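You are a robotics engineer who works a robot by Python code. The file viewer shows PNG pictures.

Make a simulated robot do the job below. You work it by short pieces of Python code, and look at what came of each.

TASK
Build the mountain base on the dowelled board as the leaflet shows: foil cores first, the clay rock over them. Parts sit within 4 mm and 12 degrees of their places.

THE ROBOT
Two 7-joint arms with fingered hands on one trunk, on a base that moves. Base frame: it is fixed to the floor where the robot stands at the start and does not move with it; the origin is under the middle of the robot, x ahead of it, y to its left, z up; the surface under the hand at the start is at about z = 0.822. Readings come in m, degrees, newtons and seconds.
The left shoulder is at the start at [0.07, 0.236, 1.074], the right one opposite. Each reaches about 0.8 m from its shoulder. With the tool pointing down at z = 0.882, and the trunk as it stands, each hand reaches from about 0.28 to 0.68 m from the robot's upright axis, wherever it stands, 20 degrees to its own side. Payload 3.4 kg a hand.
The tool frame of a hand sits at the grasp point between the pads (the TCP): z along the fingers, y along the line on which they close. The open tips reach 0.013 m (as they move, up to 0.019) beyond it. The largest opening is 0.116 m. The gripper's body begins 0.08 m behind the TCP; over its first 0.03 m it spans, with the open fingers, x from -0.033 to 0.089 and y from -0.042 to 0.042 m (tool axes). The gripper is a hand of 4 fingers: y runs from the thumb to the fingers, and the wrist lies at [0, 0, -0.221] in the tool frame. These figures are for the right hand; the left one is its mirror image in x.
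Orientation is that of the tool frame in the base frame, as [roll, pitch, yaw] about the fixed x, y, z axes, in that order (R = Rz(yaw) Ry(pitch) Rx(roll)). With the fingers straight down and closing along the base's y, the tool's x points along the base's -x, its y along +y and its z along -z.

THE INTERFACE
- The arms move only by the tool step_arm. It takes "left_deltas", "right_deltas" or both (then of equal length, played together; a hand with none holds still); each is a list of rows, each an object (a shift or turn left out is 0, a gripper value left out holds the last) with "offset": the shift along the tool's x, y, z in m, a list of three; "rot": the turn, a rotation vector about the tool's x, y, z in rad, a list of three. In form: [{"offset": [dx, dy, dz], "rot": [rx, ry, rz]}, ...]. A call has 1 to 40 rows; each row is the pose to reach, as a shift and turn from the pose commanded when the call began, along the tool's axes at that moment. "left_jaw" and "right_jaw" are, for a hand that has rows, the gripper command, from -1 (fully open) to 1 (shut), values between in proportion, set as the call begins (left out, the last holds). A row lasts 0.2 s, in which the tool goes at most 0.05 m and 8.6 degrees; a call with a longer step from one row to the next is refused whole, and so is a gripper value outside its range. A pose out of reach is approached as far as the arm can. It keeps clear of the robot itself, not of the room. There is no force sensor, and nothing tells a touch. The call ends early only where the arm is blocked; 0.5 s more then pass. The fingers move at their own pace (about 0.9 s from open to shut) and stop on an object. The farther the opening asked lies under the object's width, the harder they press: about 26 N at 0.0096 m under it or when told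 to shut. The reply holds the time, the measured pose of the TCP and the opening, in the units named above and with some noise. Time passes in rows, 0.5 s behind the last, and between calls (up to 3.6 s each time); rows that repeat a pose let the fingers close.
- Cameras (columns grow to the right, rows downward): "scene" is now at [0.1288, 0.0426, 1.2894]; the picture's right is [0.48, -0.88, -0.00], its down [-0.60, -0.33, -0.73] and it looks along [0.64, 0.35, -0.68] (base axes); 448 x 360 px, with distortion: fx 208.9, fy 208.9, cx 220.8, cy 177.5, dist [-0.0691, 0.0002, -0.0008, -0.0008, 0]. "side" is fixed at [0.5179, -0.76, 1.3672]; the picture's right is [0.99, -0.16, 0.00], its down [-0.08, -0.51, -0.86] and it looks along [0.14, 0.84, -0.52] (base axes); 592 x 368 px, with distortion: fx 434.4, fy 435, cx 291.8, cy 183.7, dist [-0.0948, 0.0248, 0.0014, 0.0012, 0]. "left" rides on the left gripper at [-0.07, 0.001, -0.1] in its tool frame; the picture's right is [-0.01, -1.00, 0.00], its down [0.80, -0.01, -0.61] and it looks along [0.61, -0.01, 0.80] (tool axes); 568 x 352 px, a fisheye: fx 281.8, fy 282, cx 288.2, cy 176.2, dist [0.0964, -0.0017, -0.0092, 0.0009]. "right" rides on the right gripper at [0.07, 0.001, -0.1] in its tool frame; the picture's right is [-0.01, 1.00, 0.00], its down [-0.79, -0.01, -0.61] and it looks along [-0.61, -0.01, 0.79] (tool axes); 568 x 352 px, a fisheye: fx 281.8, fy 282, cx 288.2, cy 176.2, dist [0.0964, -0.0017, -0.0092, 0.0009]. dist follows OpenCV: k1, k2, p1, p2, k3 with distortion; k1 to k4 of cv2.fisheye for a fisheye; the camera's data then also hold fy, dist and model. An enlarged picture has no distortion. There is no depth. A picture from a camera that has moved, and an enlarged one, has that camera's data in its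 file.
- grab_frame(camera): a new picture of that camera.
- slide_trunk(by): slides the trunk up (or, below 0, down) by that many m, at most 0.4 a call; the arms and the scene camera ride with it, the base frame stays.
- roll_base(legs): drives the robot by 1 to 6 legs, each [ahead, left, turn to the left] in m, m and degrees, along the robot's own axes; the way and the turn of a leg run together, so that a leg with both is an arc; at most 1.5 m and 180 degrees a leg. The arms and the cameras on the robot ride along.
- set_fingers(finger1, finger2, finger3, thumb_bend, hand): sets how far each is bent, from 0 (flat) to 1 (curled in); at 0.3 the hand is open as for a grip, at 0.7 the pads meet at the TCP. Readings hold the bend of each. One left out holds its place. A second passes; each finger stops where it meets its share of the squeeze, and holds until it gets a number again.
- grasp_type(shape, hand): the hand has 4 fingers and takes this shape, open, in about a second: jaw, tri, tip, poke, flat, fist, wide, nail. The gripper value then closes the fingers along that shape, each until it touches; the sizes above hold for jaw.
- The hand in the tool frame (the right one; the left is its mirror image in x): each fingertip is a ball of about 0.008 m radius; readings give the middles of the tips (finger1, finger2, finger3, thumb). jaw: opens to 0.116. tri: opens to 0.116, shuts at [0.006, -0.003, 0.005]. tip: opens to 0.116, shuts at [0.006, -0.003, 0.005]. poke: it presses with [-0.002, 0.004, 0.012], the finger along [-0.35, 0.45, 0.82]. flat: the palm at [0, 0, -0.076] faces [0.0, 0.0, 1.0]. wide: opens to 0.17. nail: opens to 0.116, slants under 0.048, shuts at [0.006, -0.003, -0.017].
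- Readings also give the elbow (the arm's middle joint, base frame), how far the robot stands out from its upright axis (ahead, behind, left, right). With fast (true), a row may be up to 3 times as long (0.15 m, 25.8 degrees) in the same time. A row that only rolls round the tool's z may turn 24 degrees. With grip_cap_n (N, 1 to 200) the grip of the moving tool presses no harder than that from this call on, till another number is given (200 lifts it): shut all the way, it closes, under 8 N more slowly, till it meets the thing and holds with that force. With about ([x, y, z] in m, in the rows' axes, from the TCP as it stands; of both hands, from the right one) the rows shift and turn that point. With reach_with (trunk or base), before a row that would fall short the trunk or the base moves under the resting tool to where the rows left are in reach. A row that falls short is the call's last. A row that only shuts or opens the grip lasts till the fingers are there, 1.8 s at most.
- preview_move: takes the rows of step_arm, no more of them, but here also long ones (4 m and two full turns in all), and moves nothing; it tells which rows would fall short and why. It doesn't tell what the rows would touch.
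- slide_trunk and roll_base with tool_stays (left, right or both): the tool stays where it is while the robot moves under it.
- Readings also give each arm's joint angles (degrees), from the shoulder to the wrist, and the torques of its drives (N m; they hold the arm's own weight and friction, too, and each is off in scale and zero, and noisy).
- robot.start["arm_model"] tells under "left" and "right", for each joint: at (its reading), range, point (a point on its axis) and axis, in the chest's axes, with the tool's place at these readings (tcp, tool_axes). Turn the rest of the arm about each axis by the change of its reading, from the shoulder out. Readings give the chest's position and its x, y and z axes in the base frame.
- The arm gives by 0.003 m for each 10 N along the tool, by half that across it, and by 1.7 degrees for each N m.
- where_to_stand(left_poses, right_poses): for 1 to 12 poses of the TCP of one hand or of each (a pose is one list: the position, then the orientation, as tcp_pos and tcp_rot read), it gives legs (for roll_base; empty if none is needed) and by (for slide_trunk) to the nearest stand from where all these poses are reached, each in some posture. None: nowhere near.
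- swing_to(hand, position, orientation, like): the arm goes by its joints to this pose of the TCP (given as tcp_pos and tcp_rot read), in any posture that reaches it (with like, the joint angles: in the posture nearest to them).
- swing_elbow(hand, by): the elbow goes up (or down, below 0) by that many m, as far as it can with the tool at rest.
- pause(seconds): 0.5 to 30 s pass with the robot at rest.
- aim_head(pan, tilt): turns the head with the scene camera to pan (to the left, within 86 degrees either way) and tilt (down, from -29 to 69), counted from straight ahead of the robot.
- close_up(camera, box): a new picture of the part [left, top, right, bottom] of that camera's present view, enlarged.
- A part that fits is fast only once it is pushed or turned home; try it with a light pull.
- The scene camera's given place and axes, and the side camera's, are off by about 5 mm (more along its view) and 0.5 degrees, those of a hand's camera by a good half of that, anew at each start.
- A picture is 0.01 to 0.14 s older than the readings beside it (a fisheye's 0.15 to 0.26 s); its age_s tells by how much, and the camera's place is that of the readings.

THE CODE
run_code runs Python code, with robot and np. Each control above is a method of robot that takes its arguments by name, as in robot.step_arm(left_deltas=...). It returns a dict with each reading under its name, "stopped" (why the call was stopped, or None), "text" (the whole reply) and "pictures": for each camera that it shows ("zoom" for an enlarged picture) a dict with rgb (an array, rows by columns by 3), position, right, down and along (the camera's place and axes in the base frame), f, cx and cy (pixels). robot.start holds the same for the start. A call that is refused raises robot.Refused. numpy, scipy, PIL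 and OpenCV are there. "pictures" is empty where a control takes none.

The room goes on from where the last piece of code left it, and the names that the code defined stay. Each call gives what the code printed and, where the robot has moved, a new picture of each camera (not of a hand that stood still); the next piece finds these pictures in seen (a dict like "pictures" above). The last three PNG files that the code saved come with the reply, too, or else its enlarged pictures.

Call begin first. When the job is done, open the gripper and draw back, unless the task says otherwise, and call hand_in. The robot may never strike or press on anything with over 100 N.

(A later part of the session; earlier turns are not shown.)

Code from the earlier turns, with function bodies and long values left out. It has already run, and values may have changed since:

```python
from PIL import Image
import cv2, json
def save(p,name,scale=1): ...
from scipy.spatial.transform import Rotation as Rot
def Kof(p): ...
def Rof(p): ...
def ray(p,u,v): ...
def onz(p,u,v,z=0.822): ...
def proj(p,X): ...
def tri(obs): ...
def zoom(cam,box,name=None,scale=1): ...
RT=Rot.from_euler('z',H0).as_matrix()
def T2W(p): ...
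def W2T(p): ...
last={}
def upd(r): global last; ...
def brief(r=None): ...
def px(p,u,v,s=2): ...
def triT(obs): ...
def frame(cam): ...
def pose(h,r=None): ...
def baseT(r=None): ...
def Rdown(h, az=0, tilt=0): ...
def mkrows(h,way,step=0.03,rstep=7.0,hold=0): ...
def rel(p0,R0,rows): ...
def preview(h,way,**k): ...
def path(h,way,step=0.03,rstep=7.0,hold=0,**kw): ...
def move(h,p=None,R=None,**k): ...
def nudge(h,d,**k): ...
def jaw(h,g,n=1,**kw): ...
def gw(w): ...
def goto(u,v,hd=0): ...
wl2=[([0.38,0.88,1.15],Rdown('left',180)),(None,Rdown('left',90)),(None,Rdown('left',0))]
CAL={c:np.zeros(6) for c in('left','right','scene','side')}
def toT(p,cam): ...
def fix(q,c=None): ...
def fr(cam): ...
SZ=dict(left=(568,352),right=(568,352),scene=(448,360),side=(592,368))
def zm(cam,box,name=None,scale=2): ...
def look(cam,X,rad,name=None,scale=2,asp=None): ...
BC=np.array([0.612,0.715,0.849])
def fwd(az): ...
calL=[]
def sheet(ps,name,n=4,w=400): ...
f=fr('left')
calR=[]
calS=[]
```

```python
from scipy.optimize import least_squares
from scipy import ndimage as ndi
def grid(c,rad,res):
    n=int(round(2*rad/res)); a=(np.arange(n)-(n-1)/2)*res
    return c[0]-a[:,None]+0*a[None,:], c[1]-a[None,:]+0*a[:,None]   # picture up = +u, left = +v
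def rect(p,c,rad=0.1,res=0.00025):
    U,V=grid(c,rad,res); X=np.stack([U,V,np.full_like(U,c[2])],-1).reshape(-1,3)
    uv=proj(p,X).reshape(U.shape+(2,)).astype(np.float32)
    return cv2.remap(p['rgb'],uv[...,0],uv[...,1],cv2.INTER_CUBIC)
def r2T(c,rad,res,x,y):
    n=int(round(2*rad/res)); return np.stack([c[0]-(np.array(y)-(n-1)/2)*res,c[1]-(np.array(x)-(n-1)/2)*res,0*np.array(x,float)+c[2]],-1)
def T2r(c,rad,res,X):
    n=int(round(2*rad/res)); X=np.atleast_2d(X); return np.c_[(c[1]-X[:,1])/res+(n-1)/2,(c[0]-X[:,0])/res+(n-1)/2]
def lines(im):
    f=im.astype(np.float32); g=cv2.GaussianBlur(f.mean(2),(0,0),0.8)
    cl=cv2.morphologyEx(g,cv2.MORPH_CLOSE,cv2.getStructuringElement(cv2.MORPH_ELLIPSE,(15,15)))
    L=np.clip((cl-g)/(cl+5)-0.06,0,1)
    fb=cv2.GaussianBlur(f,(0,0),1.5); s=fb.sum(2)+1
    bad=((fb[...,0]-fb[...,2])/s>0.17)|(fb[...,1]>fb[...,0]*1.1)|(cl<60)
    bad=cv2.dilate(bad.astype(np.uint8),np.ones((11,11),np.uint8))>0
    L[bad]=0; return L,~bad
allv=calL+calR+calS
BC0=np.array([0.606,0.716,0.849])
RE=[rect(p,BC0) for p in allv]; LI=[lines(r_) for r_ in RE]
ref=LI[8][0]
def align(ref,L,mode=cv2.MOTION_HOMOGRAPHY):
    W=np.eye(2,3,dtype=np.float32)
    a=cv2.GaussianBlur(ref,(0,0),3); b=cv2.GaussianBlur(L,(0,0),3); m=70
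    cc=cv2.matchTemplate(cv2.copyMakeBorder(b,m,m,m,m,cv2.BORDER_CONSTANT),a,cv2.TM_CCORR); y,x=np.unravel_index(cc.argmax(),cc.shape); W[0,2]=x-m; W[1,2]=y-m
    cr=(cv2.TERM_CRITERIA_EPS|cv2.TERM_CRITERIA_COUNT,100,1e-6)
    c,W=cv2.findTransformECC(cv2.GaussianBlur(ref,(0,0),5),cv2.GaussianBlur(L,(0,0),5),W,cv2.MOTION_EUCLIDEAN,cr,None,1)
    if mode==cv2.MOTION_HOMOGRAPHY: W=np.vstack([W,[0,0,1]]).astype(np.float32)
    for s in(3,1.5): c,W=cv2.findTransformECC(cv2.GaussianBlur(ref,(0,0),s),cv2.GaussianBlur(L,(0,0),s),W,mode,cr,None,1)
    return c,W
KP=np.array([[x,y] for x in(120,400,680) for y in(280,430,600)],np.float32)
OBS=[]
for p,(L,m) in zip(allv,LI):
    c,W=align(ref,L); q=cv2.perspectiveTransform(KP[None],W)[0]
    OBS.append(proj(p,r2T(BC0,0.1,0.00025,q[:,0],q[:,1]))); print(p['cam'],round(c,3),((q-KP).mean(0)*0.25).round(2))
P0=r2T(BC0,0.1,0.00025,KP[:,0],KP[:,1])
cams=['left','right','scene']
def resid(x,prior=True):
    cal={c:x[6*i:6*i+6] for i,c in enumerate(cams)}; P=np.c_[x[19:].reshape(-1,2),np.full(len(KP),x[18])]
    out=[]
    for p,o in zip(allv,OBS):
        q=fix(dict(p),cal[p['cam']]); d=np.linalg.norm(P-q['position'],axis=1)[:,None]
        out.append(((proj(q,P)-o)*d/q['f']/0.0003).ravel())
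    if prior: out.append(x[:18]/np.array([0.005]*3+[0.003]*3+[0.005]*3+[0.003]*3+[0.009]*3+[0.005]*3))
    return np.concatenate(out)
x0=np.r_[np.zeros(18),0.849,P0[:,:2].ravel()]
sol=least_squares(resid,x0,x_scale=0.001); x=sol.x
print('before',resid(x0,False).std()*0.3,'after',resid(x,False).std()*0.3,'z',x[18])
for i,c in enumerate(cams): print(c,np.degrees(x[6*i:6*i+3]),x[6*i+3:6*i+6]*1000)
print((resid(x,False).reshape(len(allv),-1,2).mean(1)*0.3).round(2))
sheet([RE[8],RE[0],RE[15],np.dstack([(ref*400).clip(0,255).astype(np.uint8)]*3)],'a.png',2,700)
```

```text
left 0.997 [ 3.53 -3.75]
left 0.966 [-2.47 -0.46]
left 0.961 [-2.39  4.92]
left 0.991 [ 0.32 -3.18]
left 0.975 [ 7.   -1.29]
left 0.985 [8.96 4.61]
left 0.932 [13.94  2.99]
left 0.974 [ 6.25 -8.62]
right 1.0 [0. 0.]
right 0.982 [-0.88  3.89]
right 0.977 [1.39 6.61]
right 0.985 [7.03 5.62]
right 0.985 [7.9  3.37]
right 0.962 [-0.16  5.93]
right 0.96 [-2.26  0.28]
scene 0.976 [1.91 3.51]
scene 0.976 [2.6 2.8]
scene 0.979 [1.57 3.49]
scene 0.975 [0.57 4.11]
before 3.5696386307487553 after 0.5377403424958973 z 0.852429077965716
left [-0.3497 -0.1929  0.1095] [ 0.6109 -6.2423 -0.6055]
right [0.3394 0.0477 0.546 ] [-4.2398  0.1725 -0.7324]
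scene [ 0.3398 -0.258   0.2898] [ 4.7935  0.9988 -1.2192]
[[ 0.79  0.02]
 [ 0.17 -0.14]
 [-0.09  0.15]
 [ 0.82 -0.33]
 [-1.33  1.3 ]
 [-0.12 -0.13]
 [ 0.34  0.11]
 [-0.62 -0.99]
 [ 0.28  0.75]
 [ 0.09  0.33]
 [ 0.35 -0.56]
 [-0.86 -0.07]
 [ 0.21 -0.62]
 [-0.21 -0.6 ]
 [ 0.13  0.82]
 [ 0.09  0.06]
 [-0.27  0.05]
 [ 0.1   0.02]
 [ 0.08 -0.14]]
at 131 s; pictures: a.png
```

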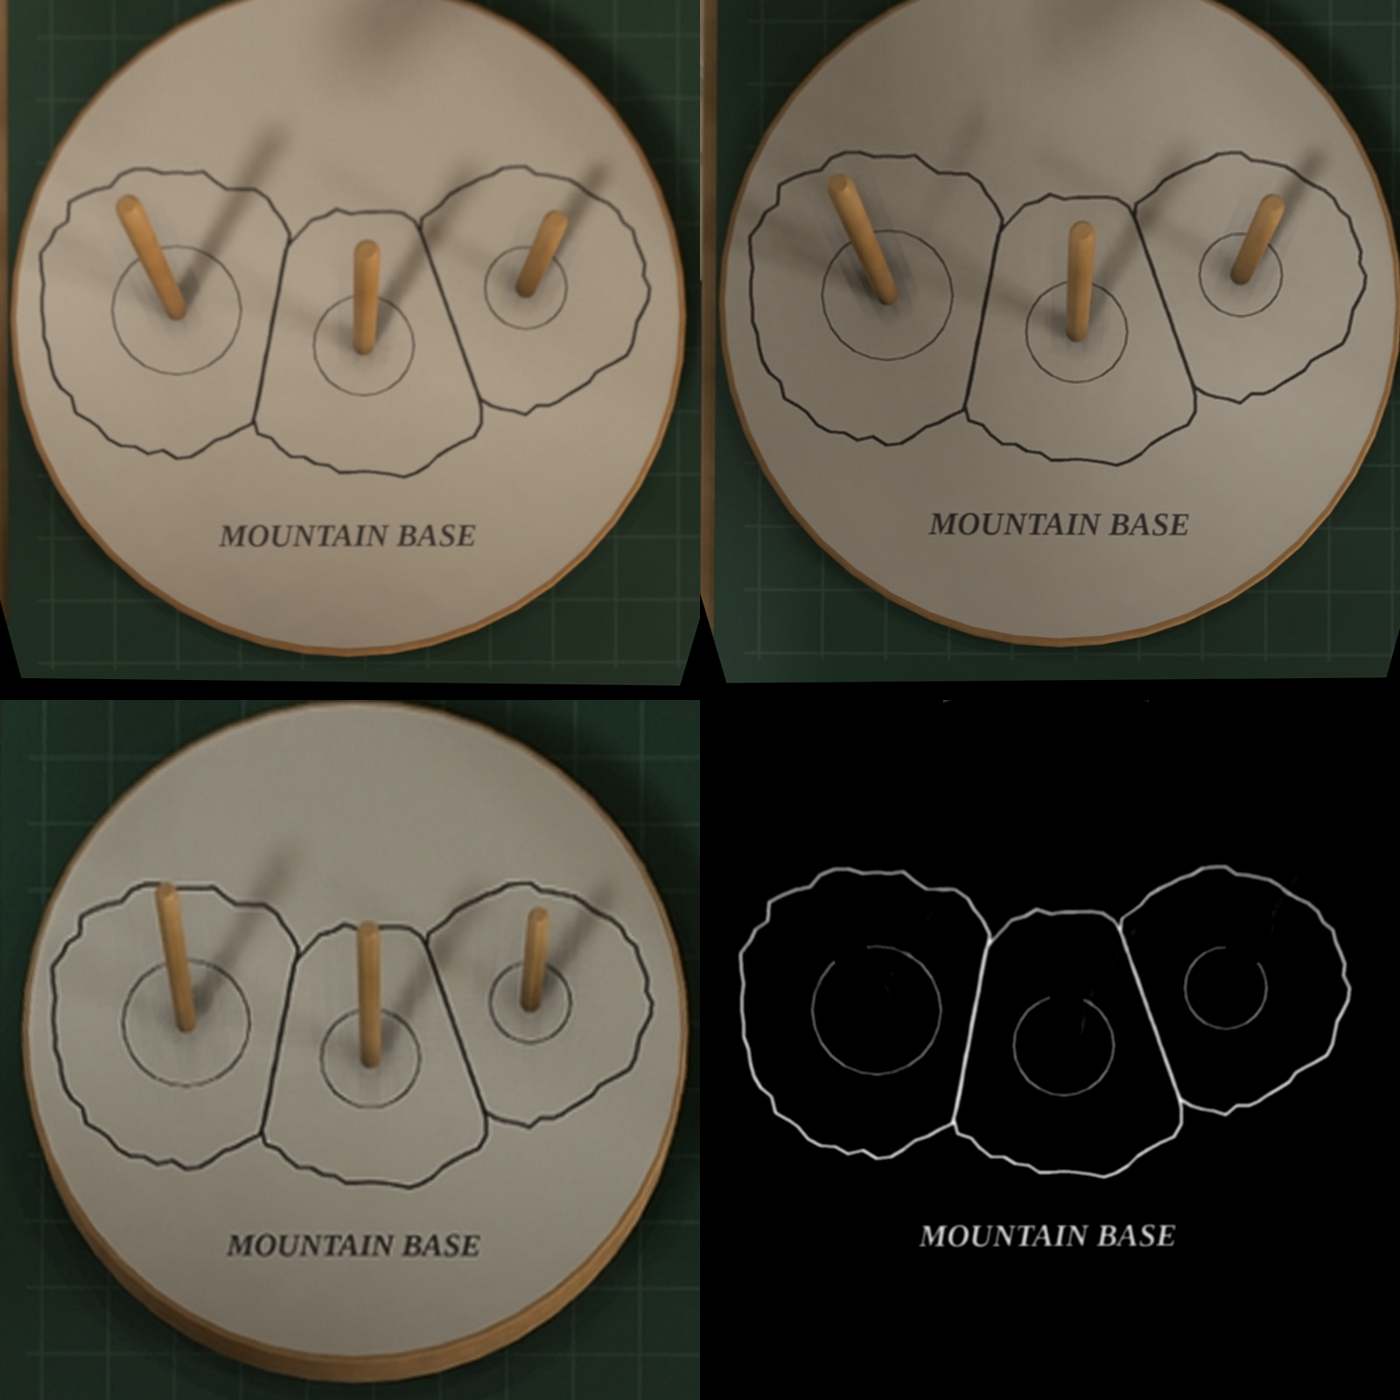

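```python
for i,c in enumerate(cams): CAL[c]=x[6*i:6*i+6].copy()
for p in allv: fix(p)
ZB=float(x[18]); BC0=np.array([0.606,0.716,ZB])
RE=[rect(p,BC0) for p in allv]; LI=[lines(r_) for r_ in RE]
Hs=[align(LI[8][0],L)[1] for L,m in LI]
mean=np.mean([cv2.perspectiveTransform(KP[None],W)[0] for W in Hs],0); Hm=cv2.findHomography(mean,KP)[0]
AL=[cv2.warpPerspective(L,W@Hm,(800,800),flags=cv2.INTER_LINEAR|cv2.WARP_INVERSE_MAP) for (L,m),W in zip(LI,Hs)]
REF=np.median(AL,0).astype(np.float32)
yy,xx=np.nonzero(REF>0.03); ww=REF[yy,xx]
DOW={}
for n,(cx,cy,r0) in dict(L=(210,365,72),M=(423,405,56),S=(605,340,46)).items():
    c=np.array([cx,cy,r0],float)
    for tol in(18,8,5):
        k=np.abs(np.hypot(xx-c[0],yy-c[1])-c[2])<tol
        c=least_squares(lambda c:(np.hypot(xx[k]-c[0],yy[k]-c[1])-c[2])*np.sqrt(ww[k]),c).x
    DOW[n]=r2T(BC0,0.1,0.00025,c[0],c[1]); print(n,DOW[n],'circle dia',c[2]*0.5)
print('LM',np.linalg.norm(DOW['L']-DOW['M']),np.degrees(np.arctan2(*(DOW['L']-DOW['M'])[[1,0]])),'SM',np.linalg.norm(DOW['S']-DOW['M']),np.degrees(np.arctan2(*(DOW['S']-DOW['M'])[[1,0]])))
def circ(c,r,n=48,R=None):
    a=np.linspace(0,2*np.pi,n+1); P=np.c_[r*np.cos(a),r*np.sin(a),0*a]
    return np.array(c)+(P if R is None else P@R.T)
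def draw(p,polys,name=None,s=2,flip=False,crop=None):
    im=np.array(Image.fromarray(p['rgb']).resize((p['rgb'].shape[1]*s,p['rgb'].shape[0]*s),Image.BICUBIC))
    cols=[(255,0,0),(0,255,255),(255,255,0),(255,0,255),(0,255,0),(80,120,255)]
    for i,P in enumerate(polys):
        uv=(proj(p,P)+.5)*s-.5
        if len(uv)==1: cv2.drawMarker(im,tuple(uv[0].round().astype(int)),cols[i%6],cv2.MARKER_CROSS,12,1)
        else: cv2.polylines(im,[(uv*16).round().astype(np.int32)],False,cols[i%6],1,cv2.LINE_AA,4)
    if crop: im=im[crop[1]:crop[3],crop[0]:crop[2]]
    if flip: im=im[::-1,::-1]
    if name: save(np.ascontiguousarray(im),name)
    return im
ez=np.array([0,0,1.])
HD=dict(L=0.055,M=0.055,S=0.037)
pl=[circ(DOW[n]+ez*HD[n],0.003) for n in 'LMS']+[circ(DOW[n],0.003) for n in 'LMS']
draw(calL[7],pl,'a.png'); draw(calR[6],pl,'b.png')
save((REF*500).clip(0,255).astype(np.uint8),'c.png')
```

```text
L [0.6153 0.7617 0.8524] circle dia 35.923169815666235
M [0.6049 0.7091 0.8524] circle dia 27.93768324163651
S [0.6206 0.6633 0.8524] circle dia 22.851606998681206
LM 0.053643249196550814 78.82394859713071 SM 0.04838045888883901 -71.02847623573562
at 131 s; pictures: a.png, b.png, c.png
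```

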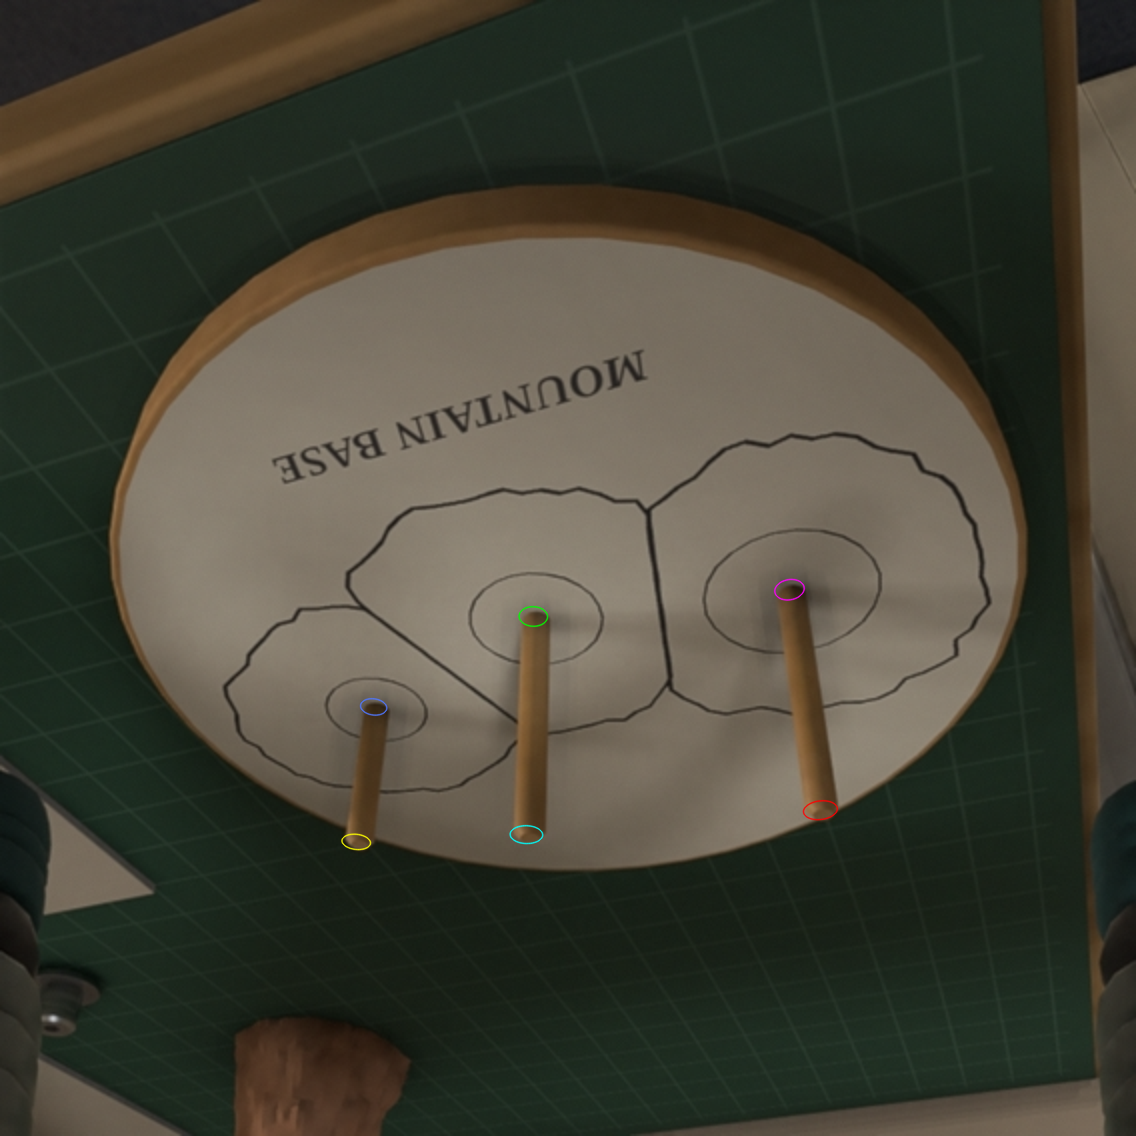

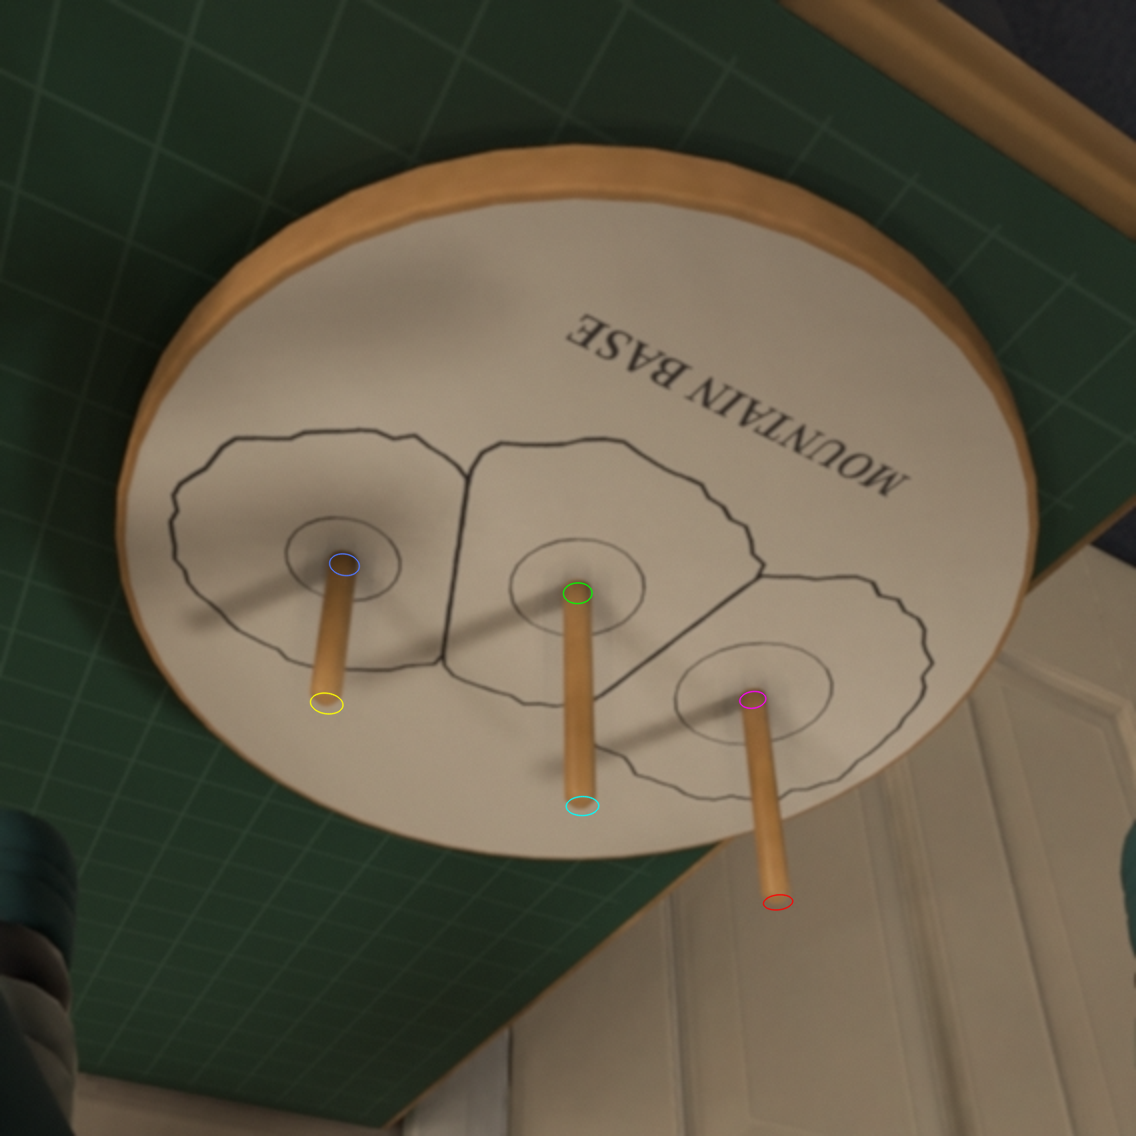

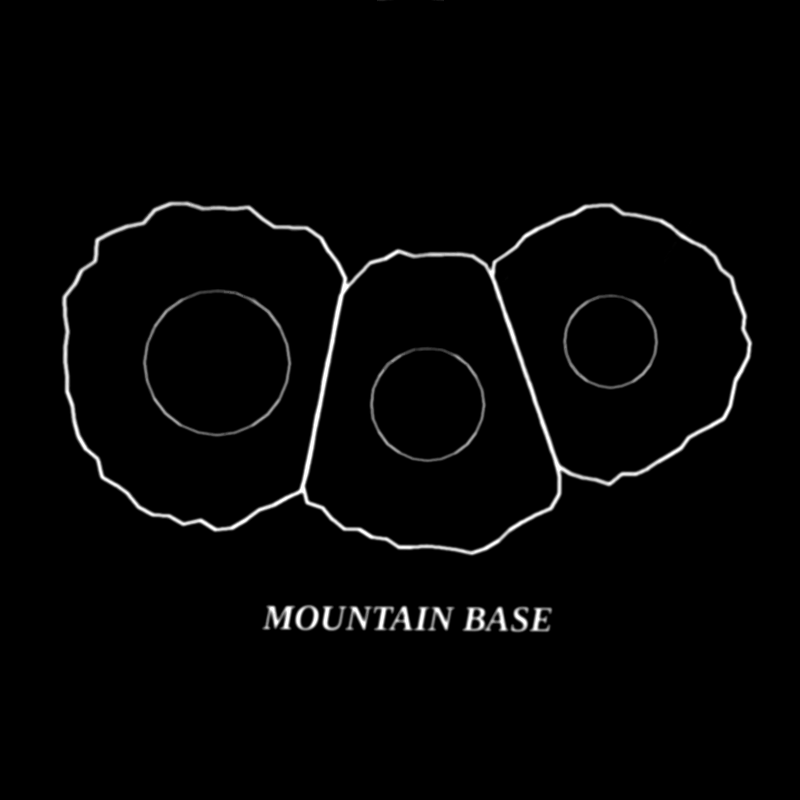

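```python
def travel(h,z=1.16,az=None,**k):
    b=baseT(); s=1 if h=='left' else -1
    p,R=pose(h); az=(0 if h=='left' else 30) if az is None else az
    way=[]
    if p[2]<z-0.003: way.append(([p[0],p[1],z],None))
    way.append(([b[0]+0.38,b[1]+s*0.26,z],Rdown(h,az) if az!='keep' else None))
    return path(h,way,**k)
travel('left'); travel('right')
goto(0.15,-0.05); brief()
move('left',[0.70,0.20,1.17],Rdown('left',0,0)); upd(robot.pause(seconds=1))
LF=fr('left'); save(LF,'a.png',2)
```

```text
t 139.2 stopped None base [0.153, -0.0031, 17.6] baseT [ 0.1448 -0.0495] chest z 1.2346
  left T [0.5274 0.2107 1.1595] rpyT [179.9   0.2  -0.1] w 0.116 q [94.0, 66.1, -66.0, 118.8, 105.9, -113.2, -33.8]
  right T [ 0.5272 -0.3081  1.1607] rpyT [-180.    -0.1 -149.6] w 0.116 q [117.3, 67.3, -92.0, 118.7, -69.3, 105.0, 113.4]
at 142 s; pictures: scene, right, left, side, a.png
```

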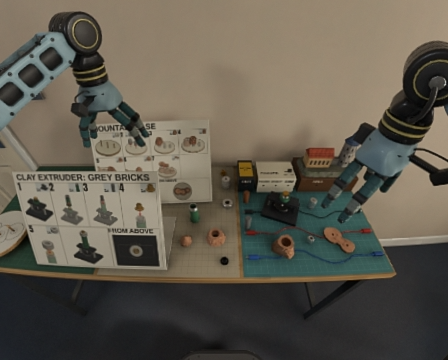

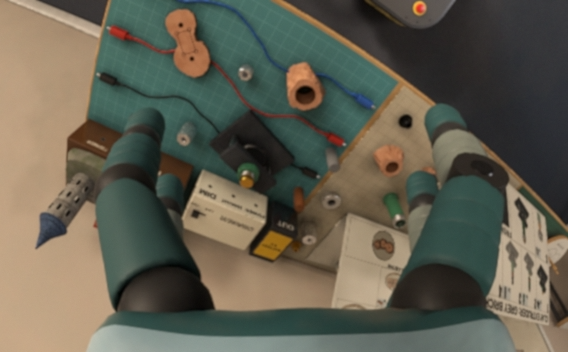

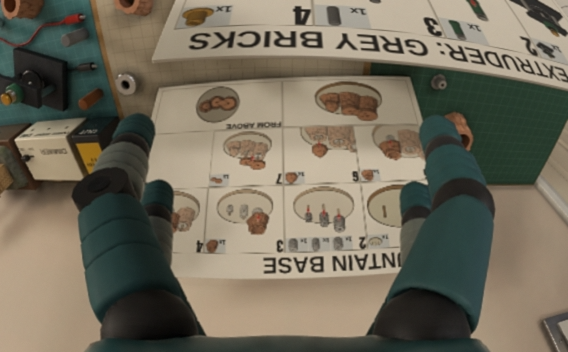

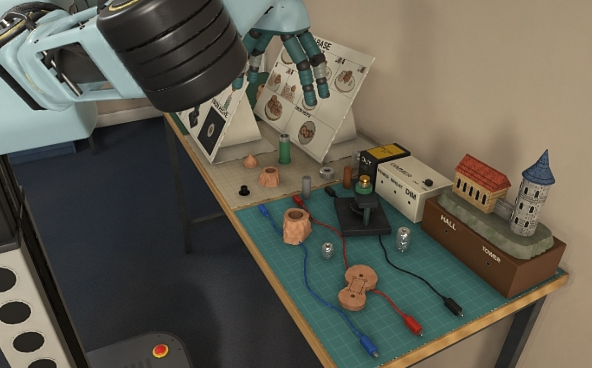

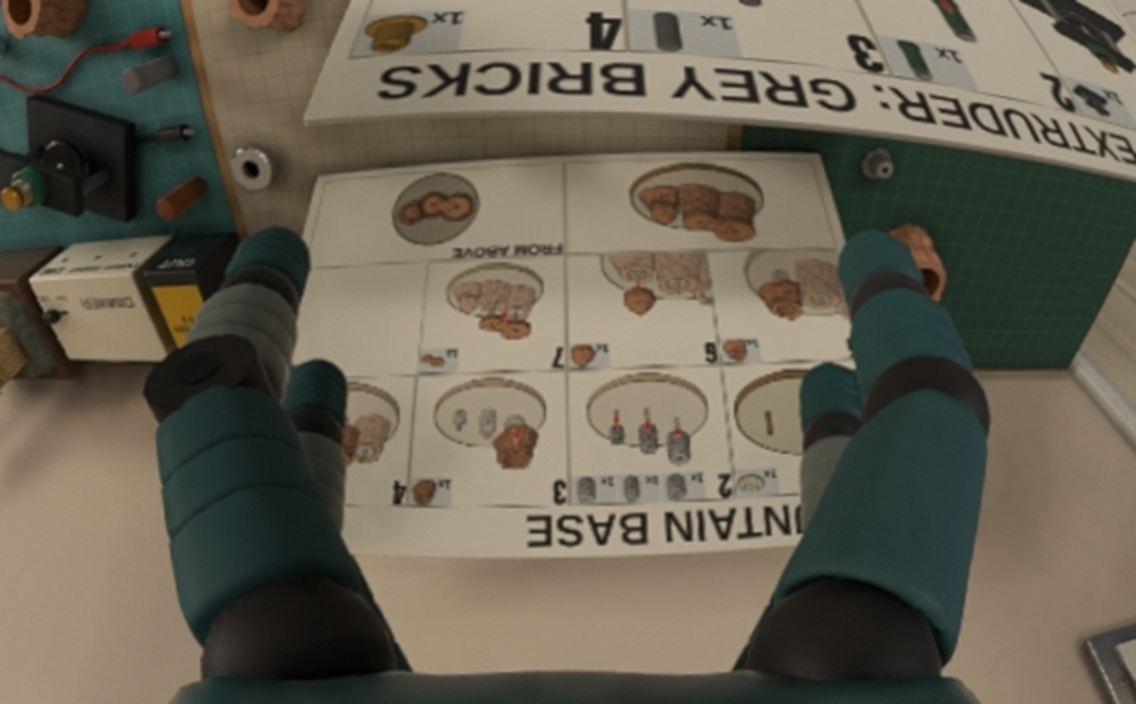

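```python
a=onz(LF,158,88); b=onz(LF,410.5,76.5); print(a,b)
top=np.array([0.9357,-0.010,1.0817]); e1=(a-b)/np.linalg.norm(a-b); e2=top-a; e2-=e1*(e2@e1); print(np.linalg.norm(e2),e2); e2/=np.linalg.norm(e2); nrm=np.cross(e1,e2)
def onpl(p,u,v,P0=a,n=nrm):
    o,w=ray(p,u,v); return o+w*((P0-o)@n)/(w@n)
def rectpl(p,c,e1,e2,rx,ry,res):
    A=np.arange(-rx,rx,res); B=np.arange(ry,-ry,-res)
    X=c+A[None,:,None]*e1+B[:,None,None]*e2
    uv=proj(p,X.reshape(-1,3)).reshape(X.shape[:2]+(2,)).astype(np.float32)
    return cv2.remap(p['rgb'],uv[...,0],uv[...,1],cv2.INTER_CUBIC)
LP={}
for n,(u,v),rx,ry in [('above',(218,104),0.05,0.05),('final',(348,101),0.07,0.055),('s6',(320,146),0.055,0.05),('s7',(245,155),0.055,0.05),('s2',(323,215),0.055,0.05),('s5',(392,145),0.055,0.05)]:
    c=onpl(LF,u,v); p=look('left',c,0.055 if n!='final' else 0.07); LP[n]=(p,c,rectpl(p,c,e1,e2,rx,ry,0.0001))
save(LP['above'][2],'a.png'); save(LP['final'][2],'b.png'); save(np.hstack([LP['s6'][2],LP['s7'][2]]),'c.png',0.8)
```

```text
[ 0.7795 -0.0222  0.822 ] [0.7592 0.4038 0.822 ]
0.3032794049346146 [0.1565 0.0074 0.2597]
at 142 s; pictures: a.png, b.png, c.png
```

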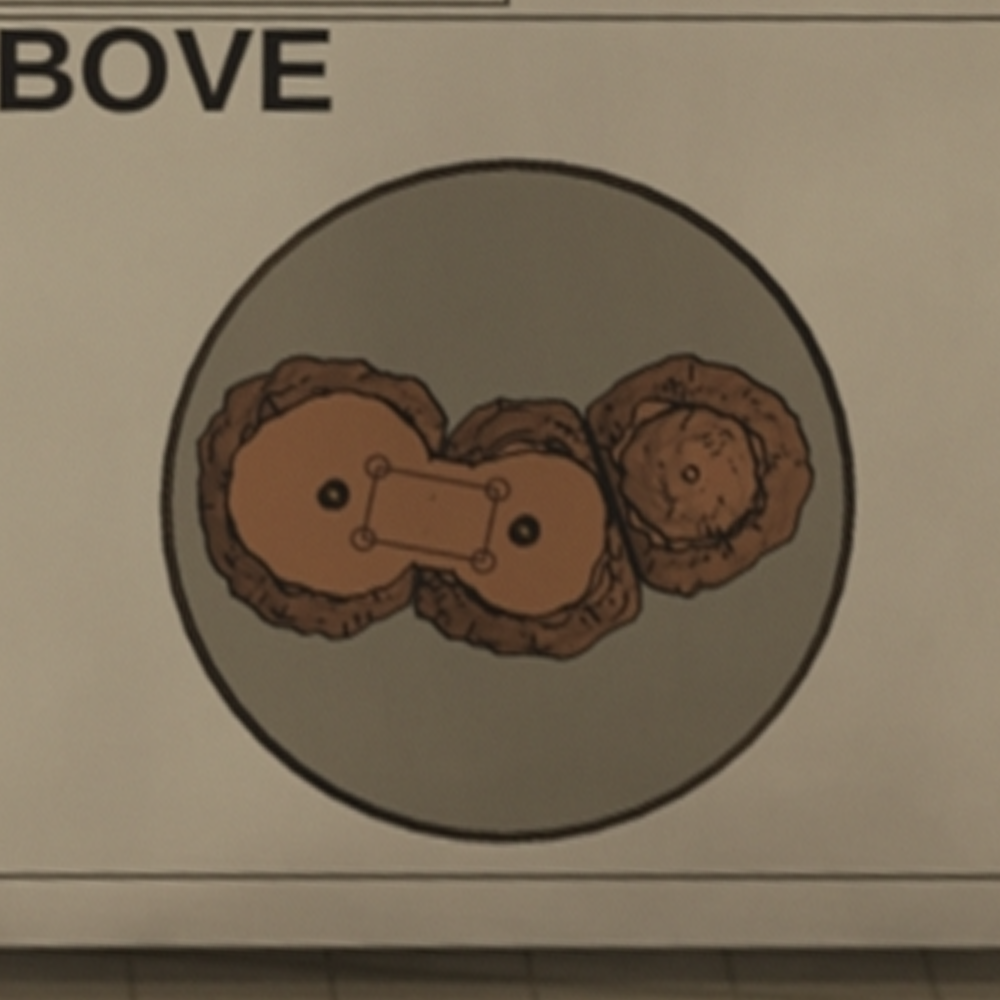

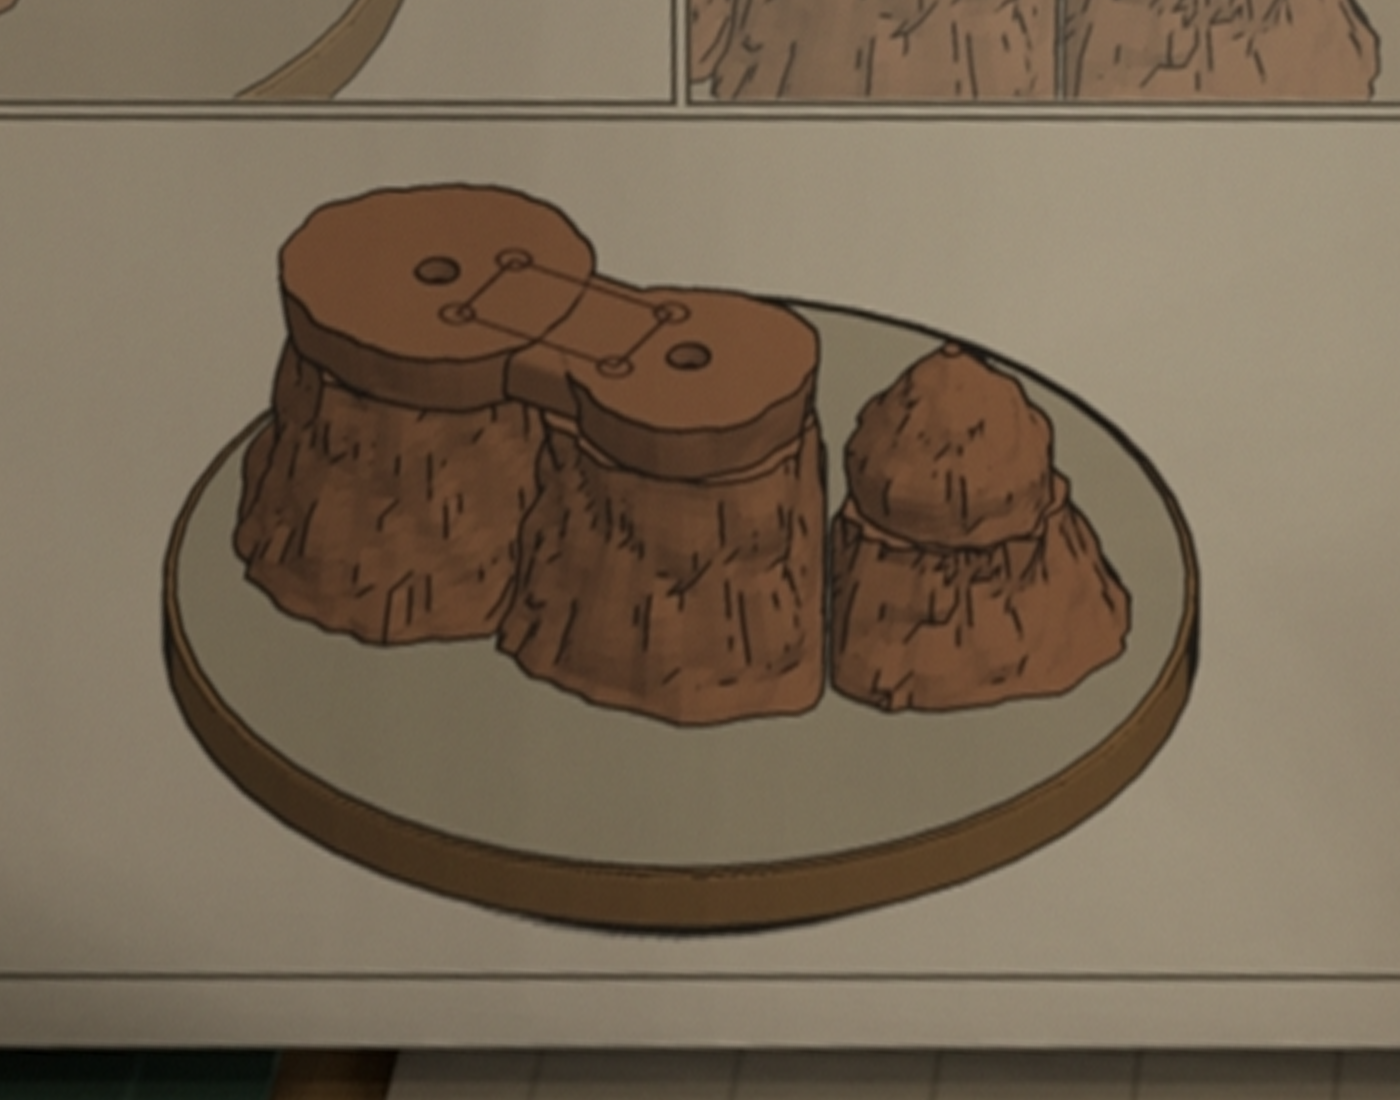

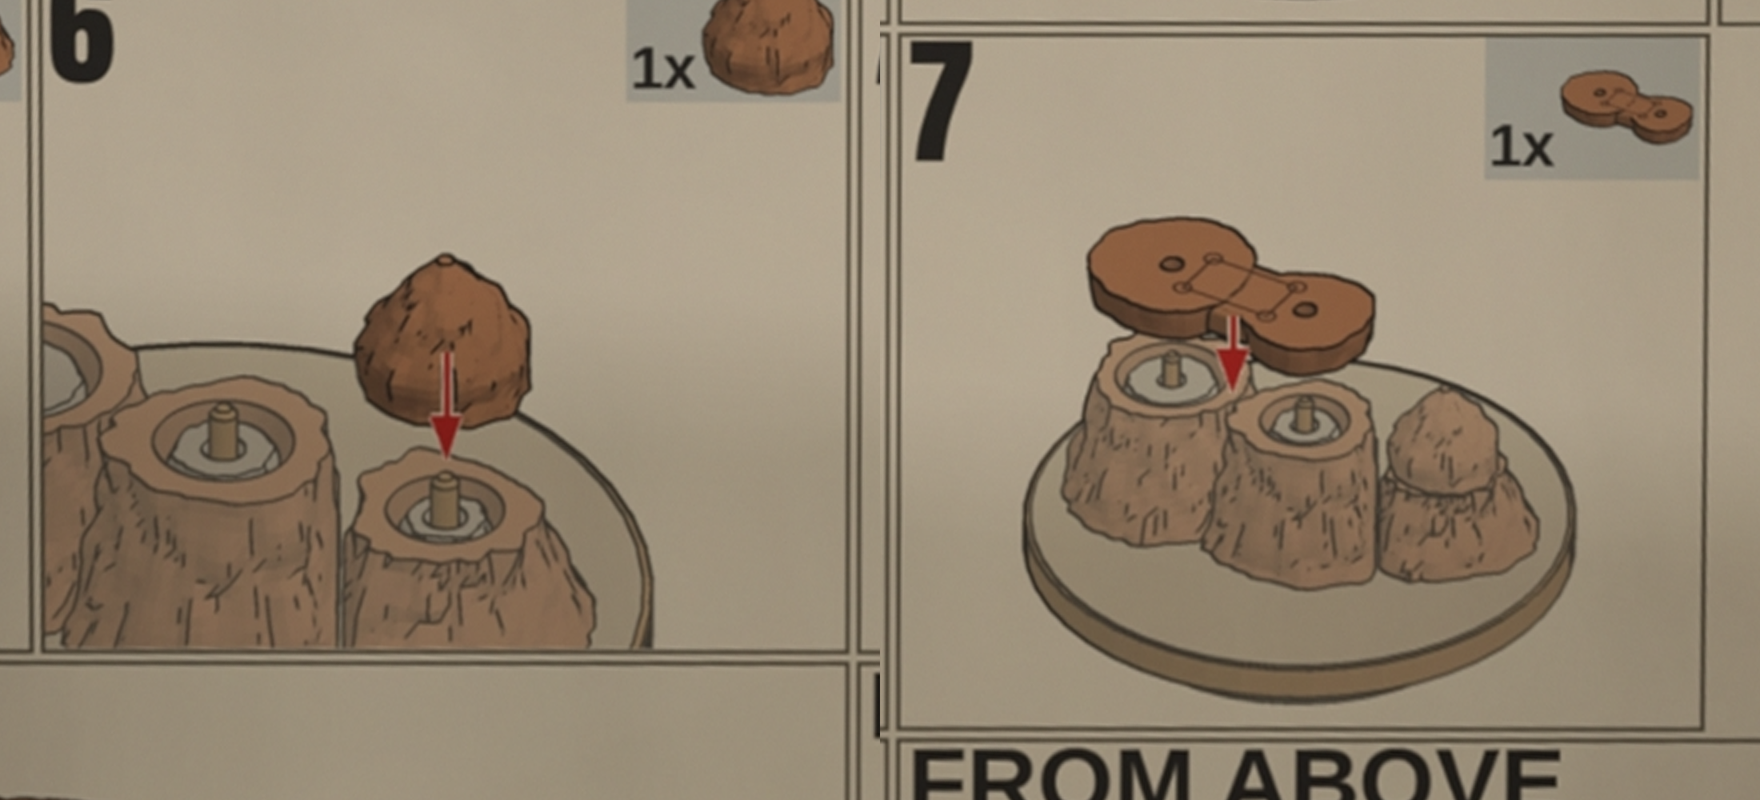

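```python
save(np.hstack([LP['s2'][2],LP['s5'][2]]),'c.png',0.7)
travel('right',az=30)
path('left',[([0.62,0.0,1.17],None),([0.76,-0.07,1.08],None)]); upd(robot.pause(seconds=1))
CL0=np.array([0.886,-0.07,0.84])
A1=look('left',CL0,0.12,'a.png'); A2=look('scene',CL0,0.12,'b.png'); brief()
```

```text
!! short/stop None err [-0.0224  0.011   0.014 ] 0.10000000000000298
time: 147.2
left_tcp_pos: [0.7206, 0.168, 1.094]
left_tcp_rot: [179.9, 0.2, 17.6]
left_width: 0.116
left_shape: jaw
left_bend: [0.3, 0.3, 0.3, 0.3]
left_fingertips: [[-0.0197, 0.0662, 0.0051], [0.0188, 0.0659, 0.0042], [0.0184, -0.0655, 0.0053], [-0.0183, -0.0661, 0.0054]]
left_joint angles: [99.7, 
t 148.2 stopped None base [0.153, -0.0031, 17.6] baseT [ 0.1448 -0.0495] chest z 1.2353
  left T [ 0.7374 -0.0592  1.0942] rpyT [180.    0.1  -0.1] w 0.116 q [99.7, -20.7, -99.3, 8.0, 104.0, -97.1, -61.2]
  right T [ 0.5265 -0.3099  1.1594] rpyT [-180.    -0.1 -150.1] w 0.116 q [117.3, 67.7, -91.9, 119.4, -69.2, 105.0, 114.3]
at 148 s; pictures: scene, left, side, c.png, a.png, b.png
```

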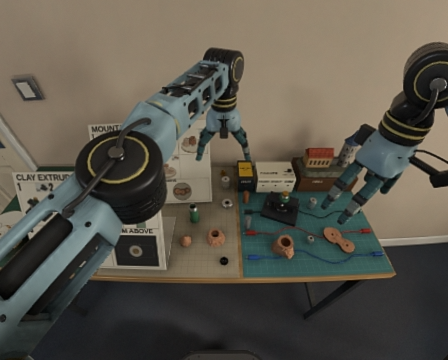

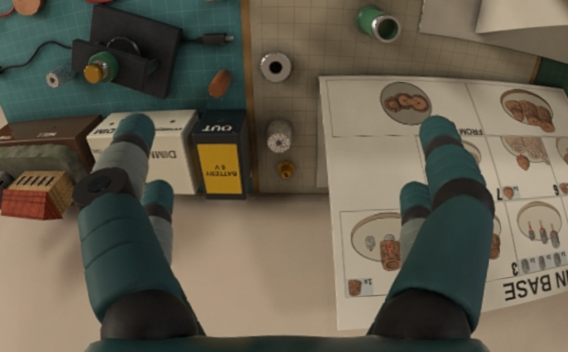

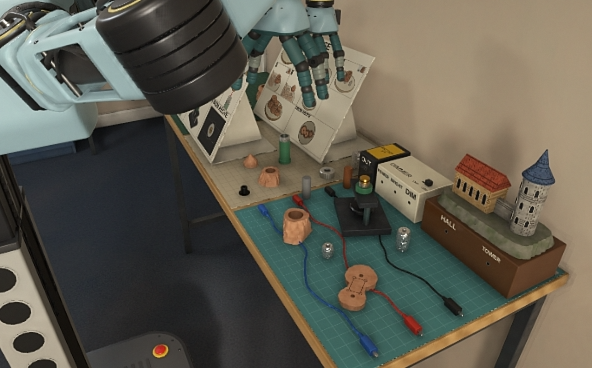

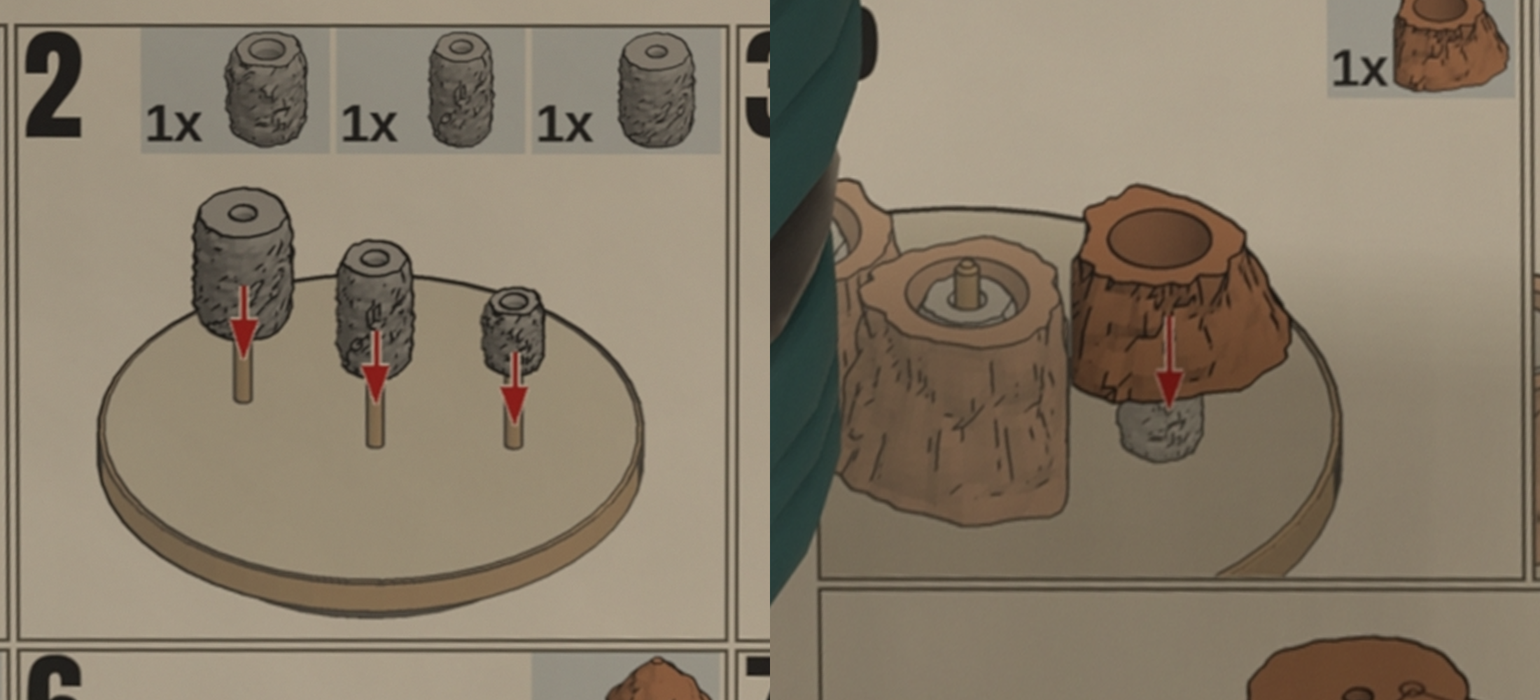

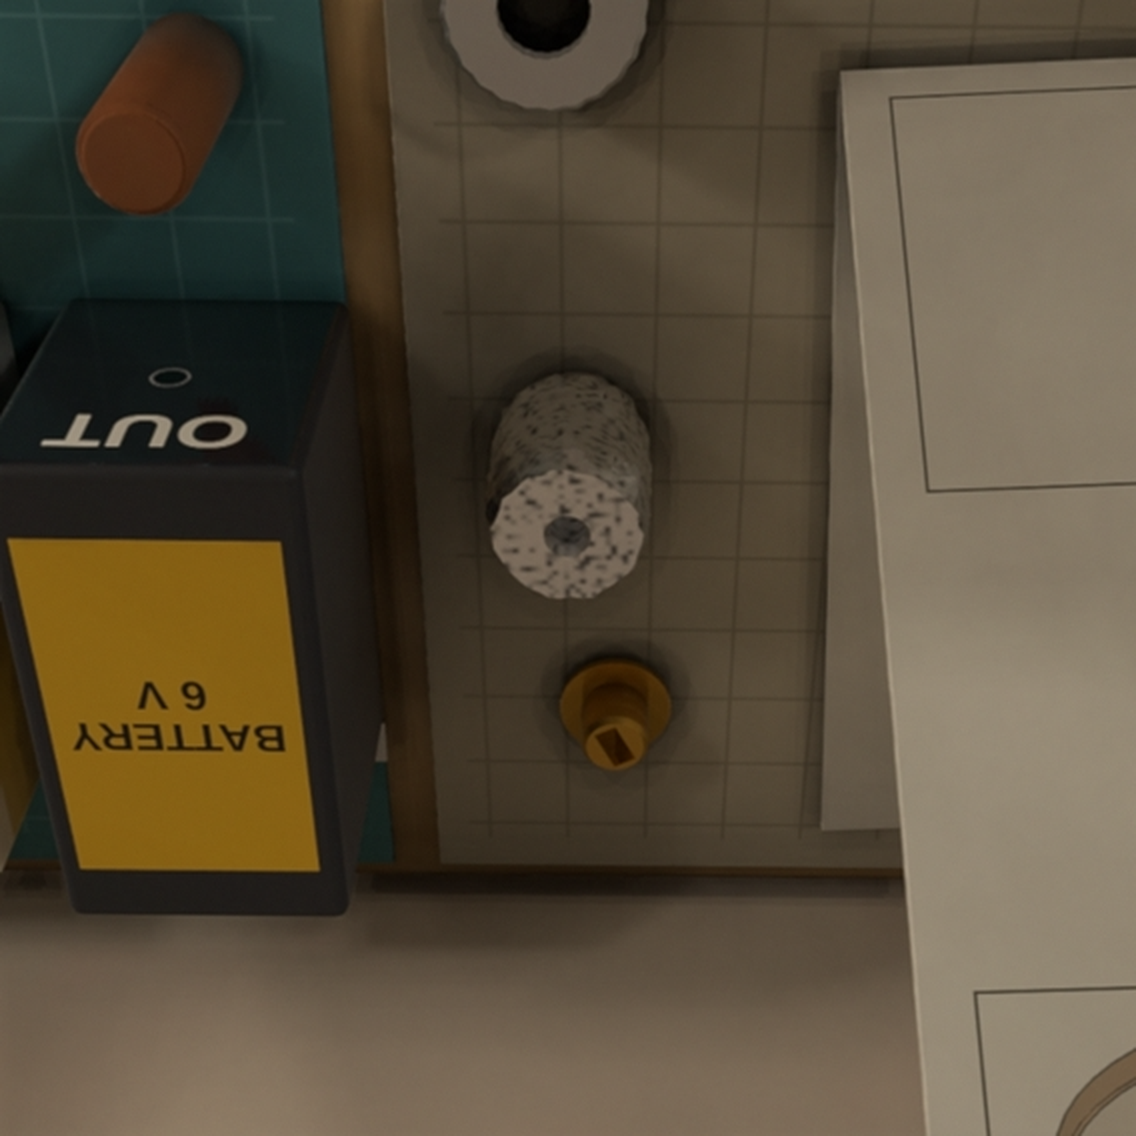

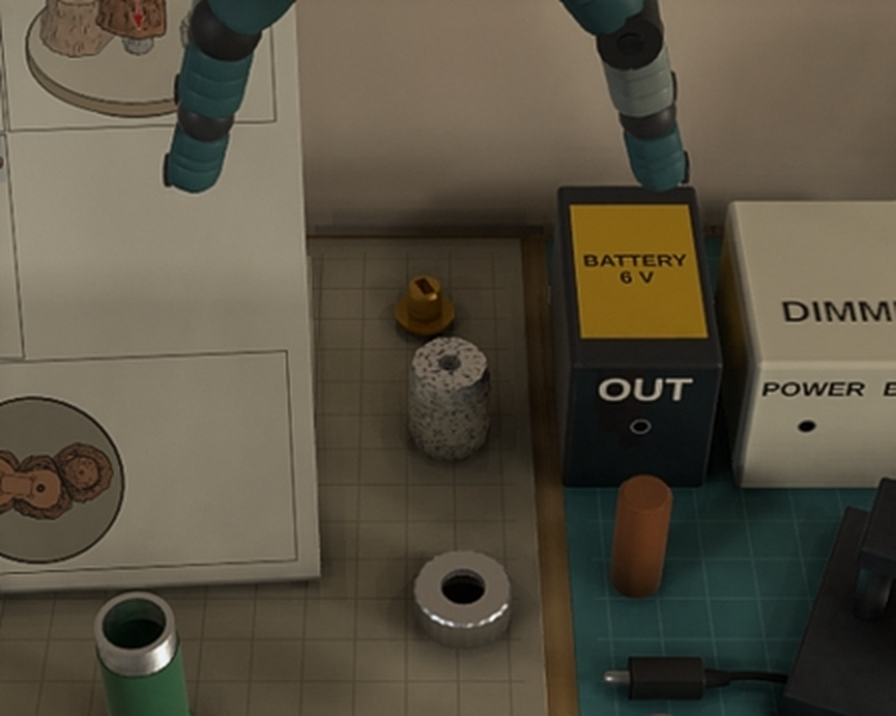

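```python
def T(*obs,s=2):
    X,e=tri([px(p,u,v,s) for p,u,v in obs]); return X,np.round(np.array(e)*1000,1)
CL=T((A1,567,537),(A2,449,362)); print('core top',CL)
print('batt corner',T((A1,303,470),(A2,566,366)))
print('batt rear',T((A1,348,912),(A2,558,187)))
print('die',T((A1,615,745),(A2,424,287)))
print('leaf corner',T((A1,841,72),(A2,320,577)))
print('leaf mark',T((A1,928,491),(A2,287,351)),T((A1,975,992),(A2,274,121)))
print('slug',T((A1,134,157),(A2,646,494)))
print('grid',T((A1,766,23),(A2,352,638)))
z=CL[0][2]
print('top dia',onz(*px(A1,490,535),z)-onz(*px(A1,644,535),z),'hole',onz(*px(A1,544,537),z)-onz(*px(A1,590,537),z))
print('mid dia',onz(*px(A1,487,470),z-0.02)-onz(*px(A1,653,470),z-0.02))
print(move('left',[0.62,0.0,1.15])); brief()
```

```text
core top (array([ 0.8593, -0.0704,  0.8644]), array([0.2, 0.2]))
batt corner (array([ 0.8276, -0.1159,  0.8939]), array([0.4, 0.4]))
batt rear (array([ 0.9355, -0.1182,  0.8936]), array([0.3, 0.3]))
die (array([ 0.9309, -0.0608,  0.8399]), array([0., 0.]))
leaf corner (array([ 0.7788, -0.0175,  0.8245]), array([0.6, 0.6]))
leaf mark (array([ 0.8243, -0.0065,  0.9066]), array([0.6, 0.6])) (array([ 0.8697, -0.0039,  0.9831]), array([0.4, 0.4]))
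slug (array([ 0.7782, -0.1436,  0.8739]), array([0.5, 0.5]))
grid (array([ 0.783 , -0.0291,  0.7786]), array([0.5, 0.5]))
top dia [ 0.0001 -0.0312 -0.    ] hole [ 0.     -0.0093 -0.    ]
mid dia [ 0.0001 -0.0348  0.    ]
True
t 150.5 stopped None base [0.153, -0.0031, 17.6] baseT [ 0.1448 -0.0495] chest z 1.2349
  left T [0.6201 0.0015 1.1507] rpyT [179.9   0.1  -0.1] w 0.116 q [111.3, 22.0, -92.8, 85.9, 109.3, -96.4, -25.5]
  right T [ 0.5264 -0.3098  1.1595] rpyT [-179.9   -0.1 -150.1] w 0.116 q [117.2, 67.8, -91.9, 119.4, -69.2, 104.9, 114.2]
at 151 s; pictures: scene, left, side
```

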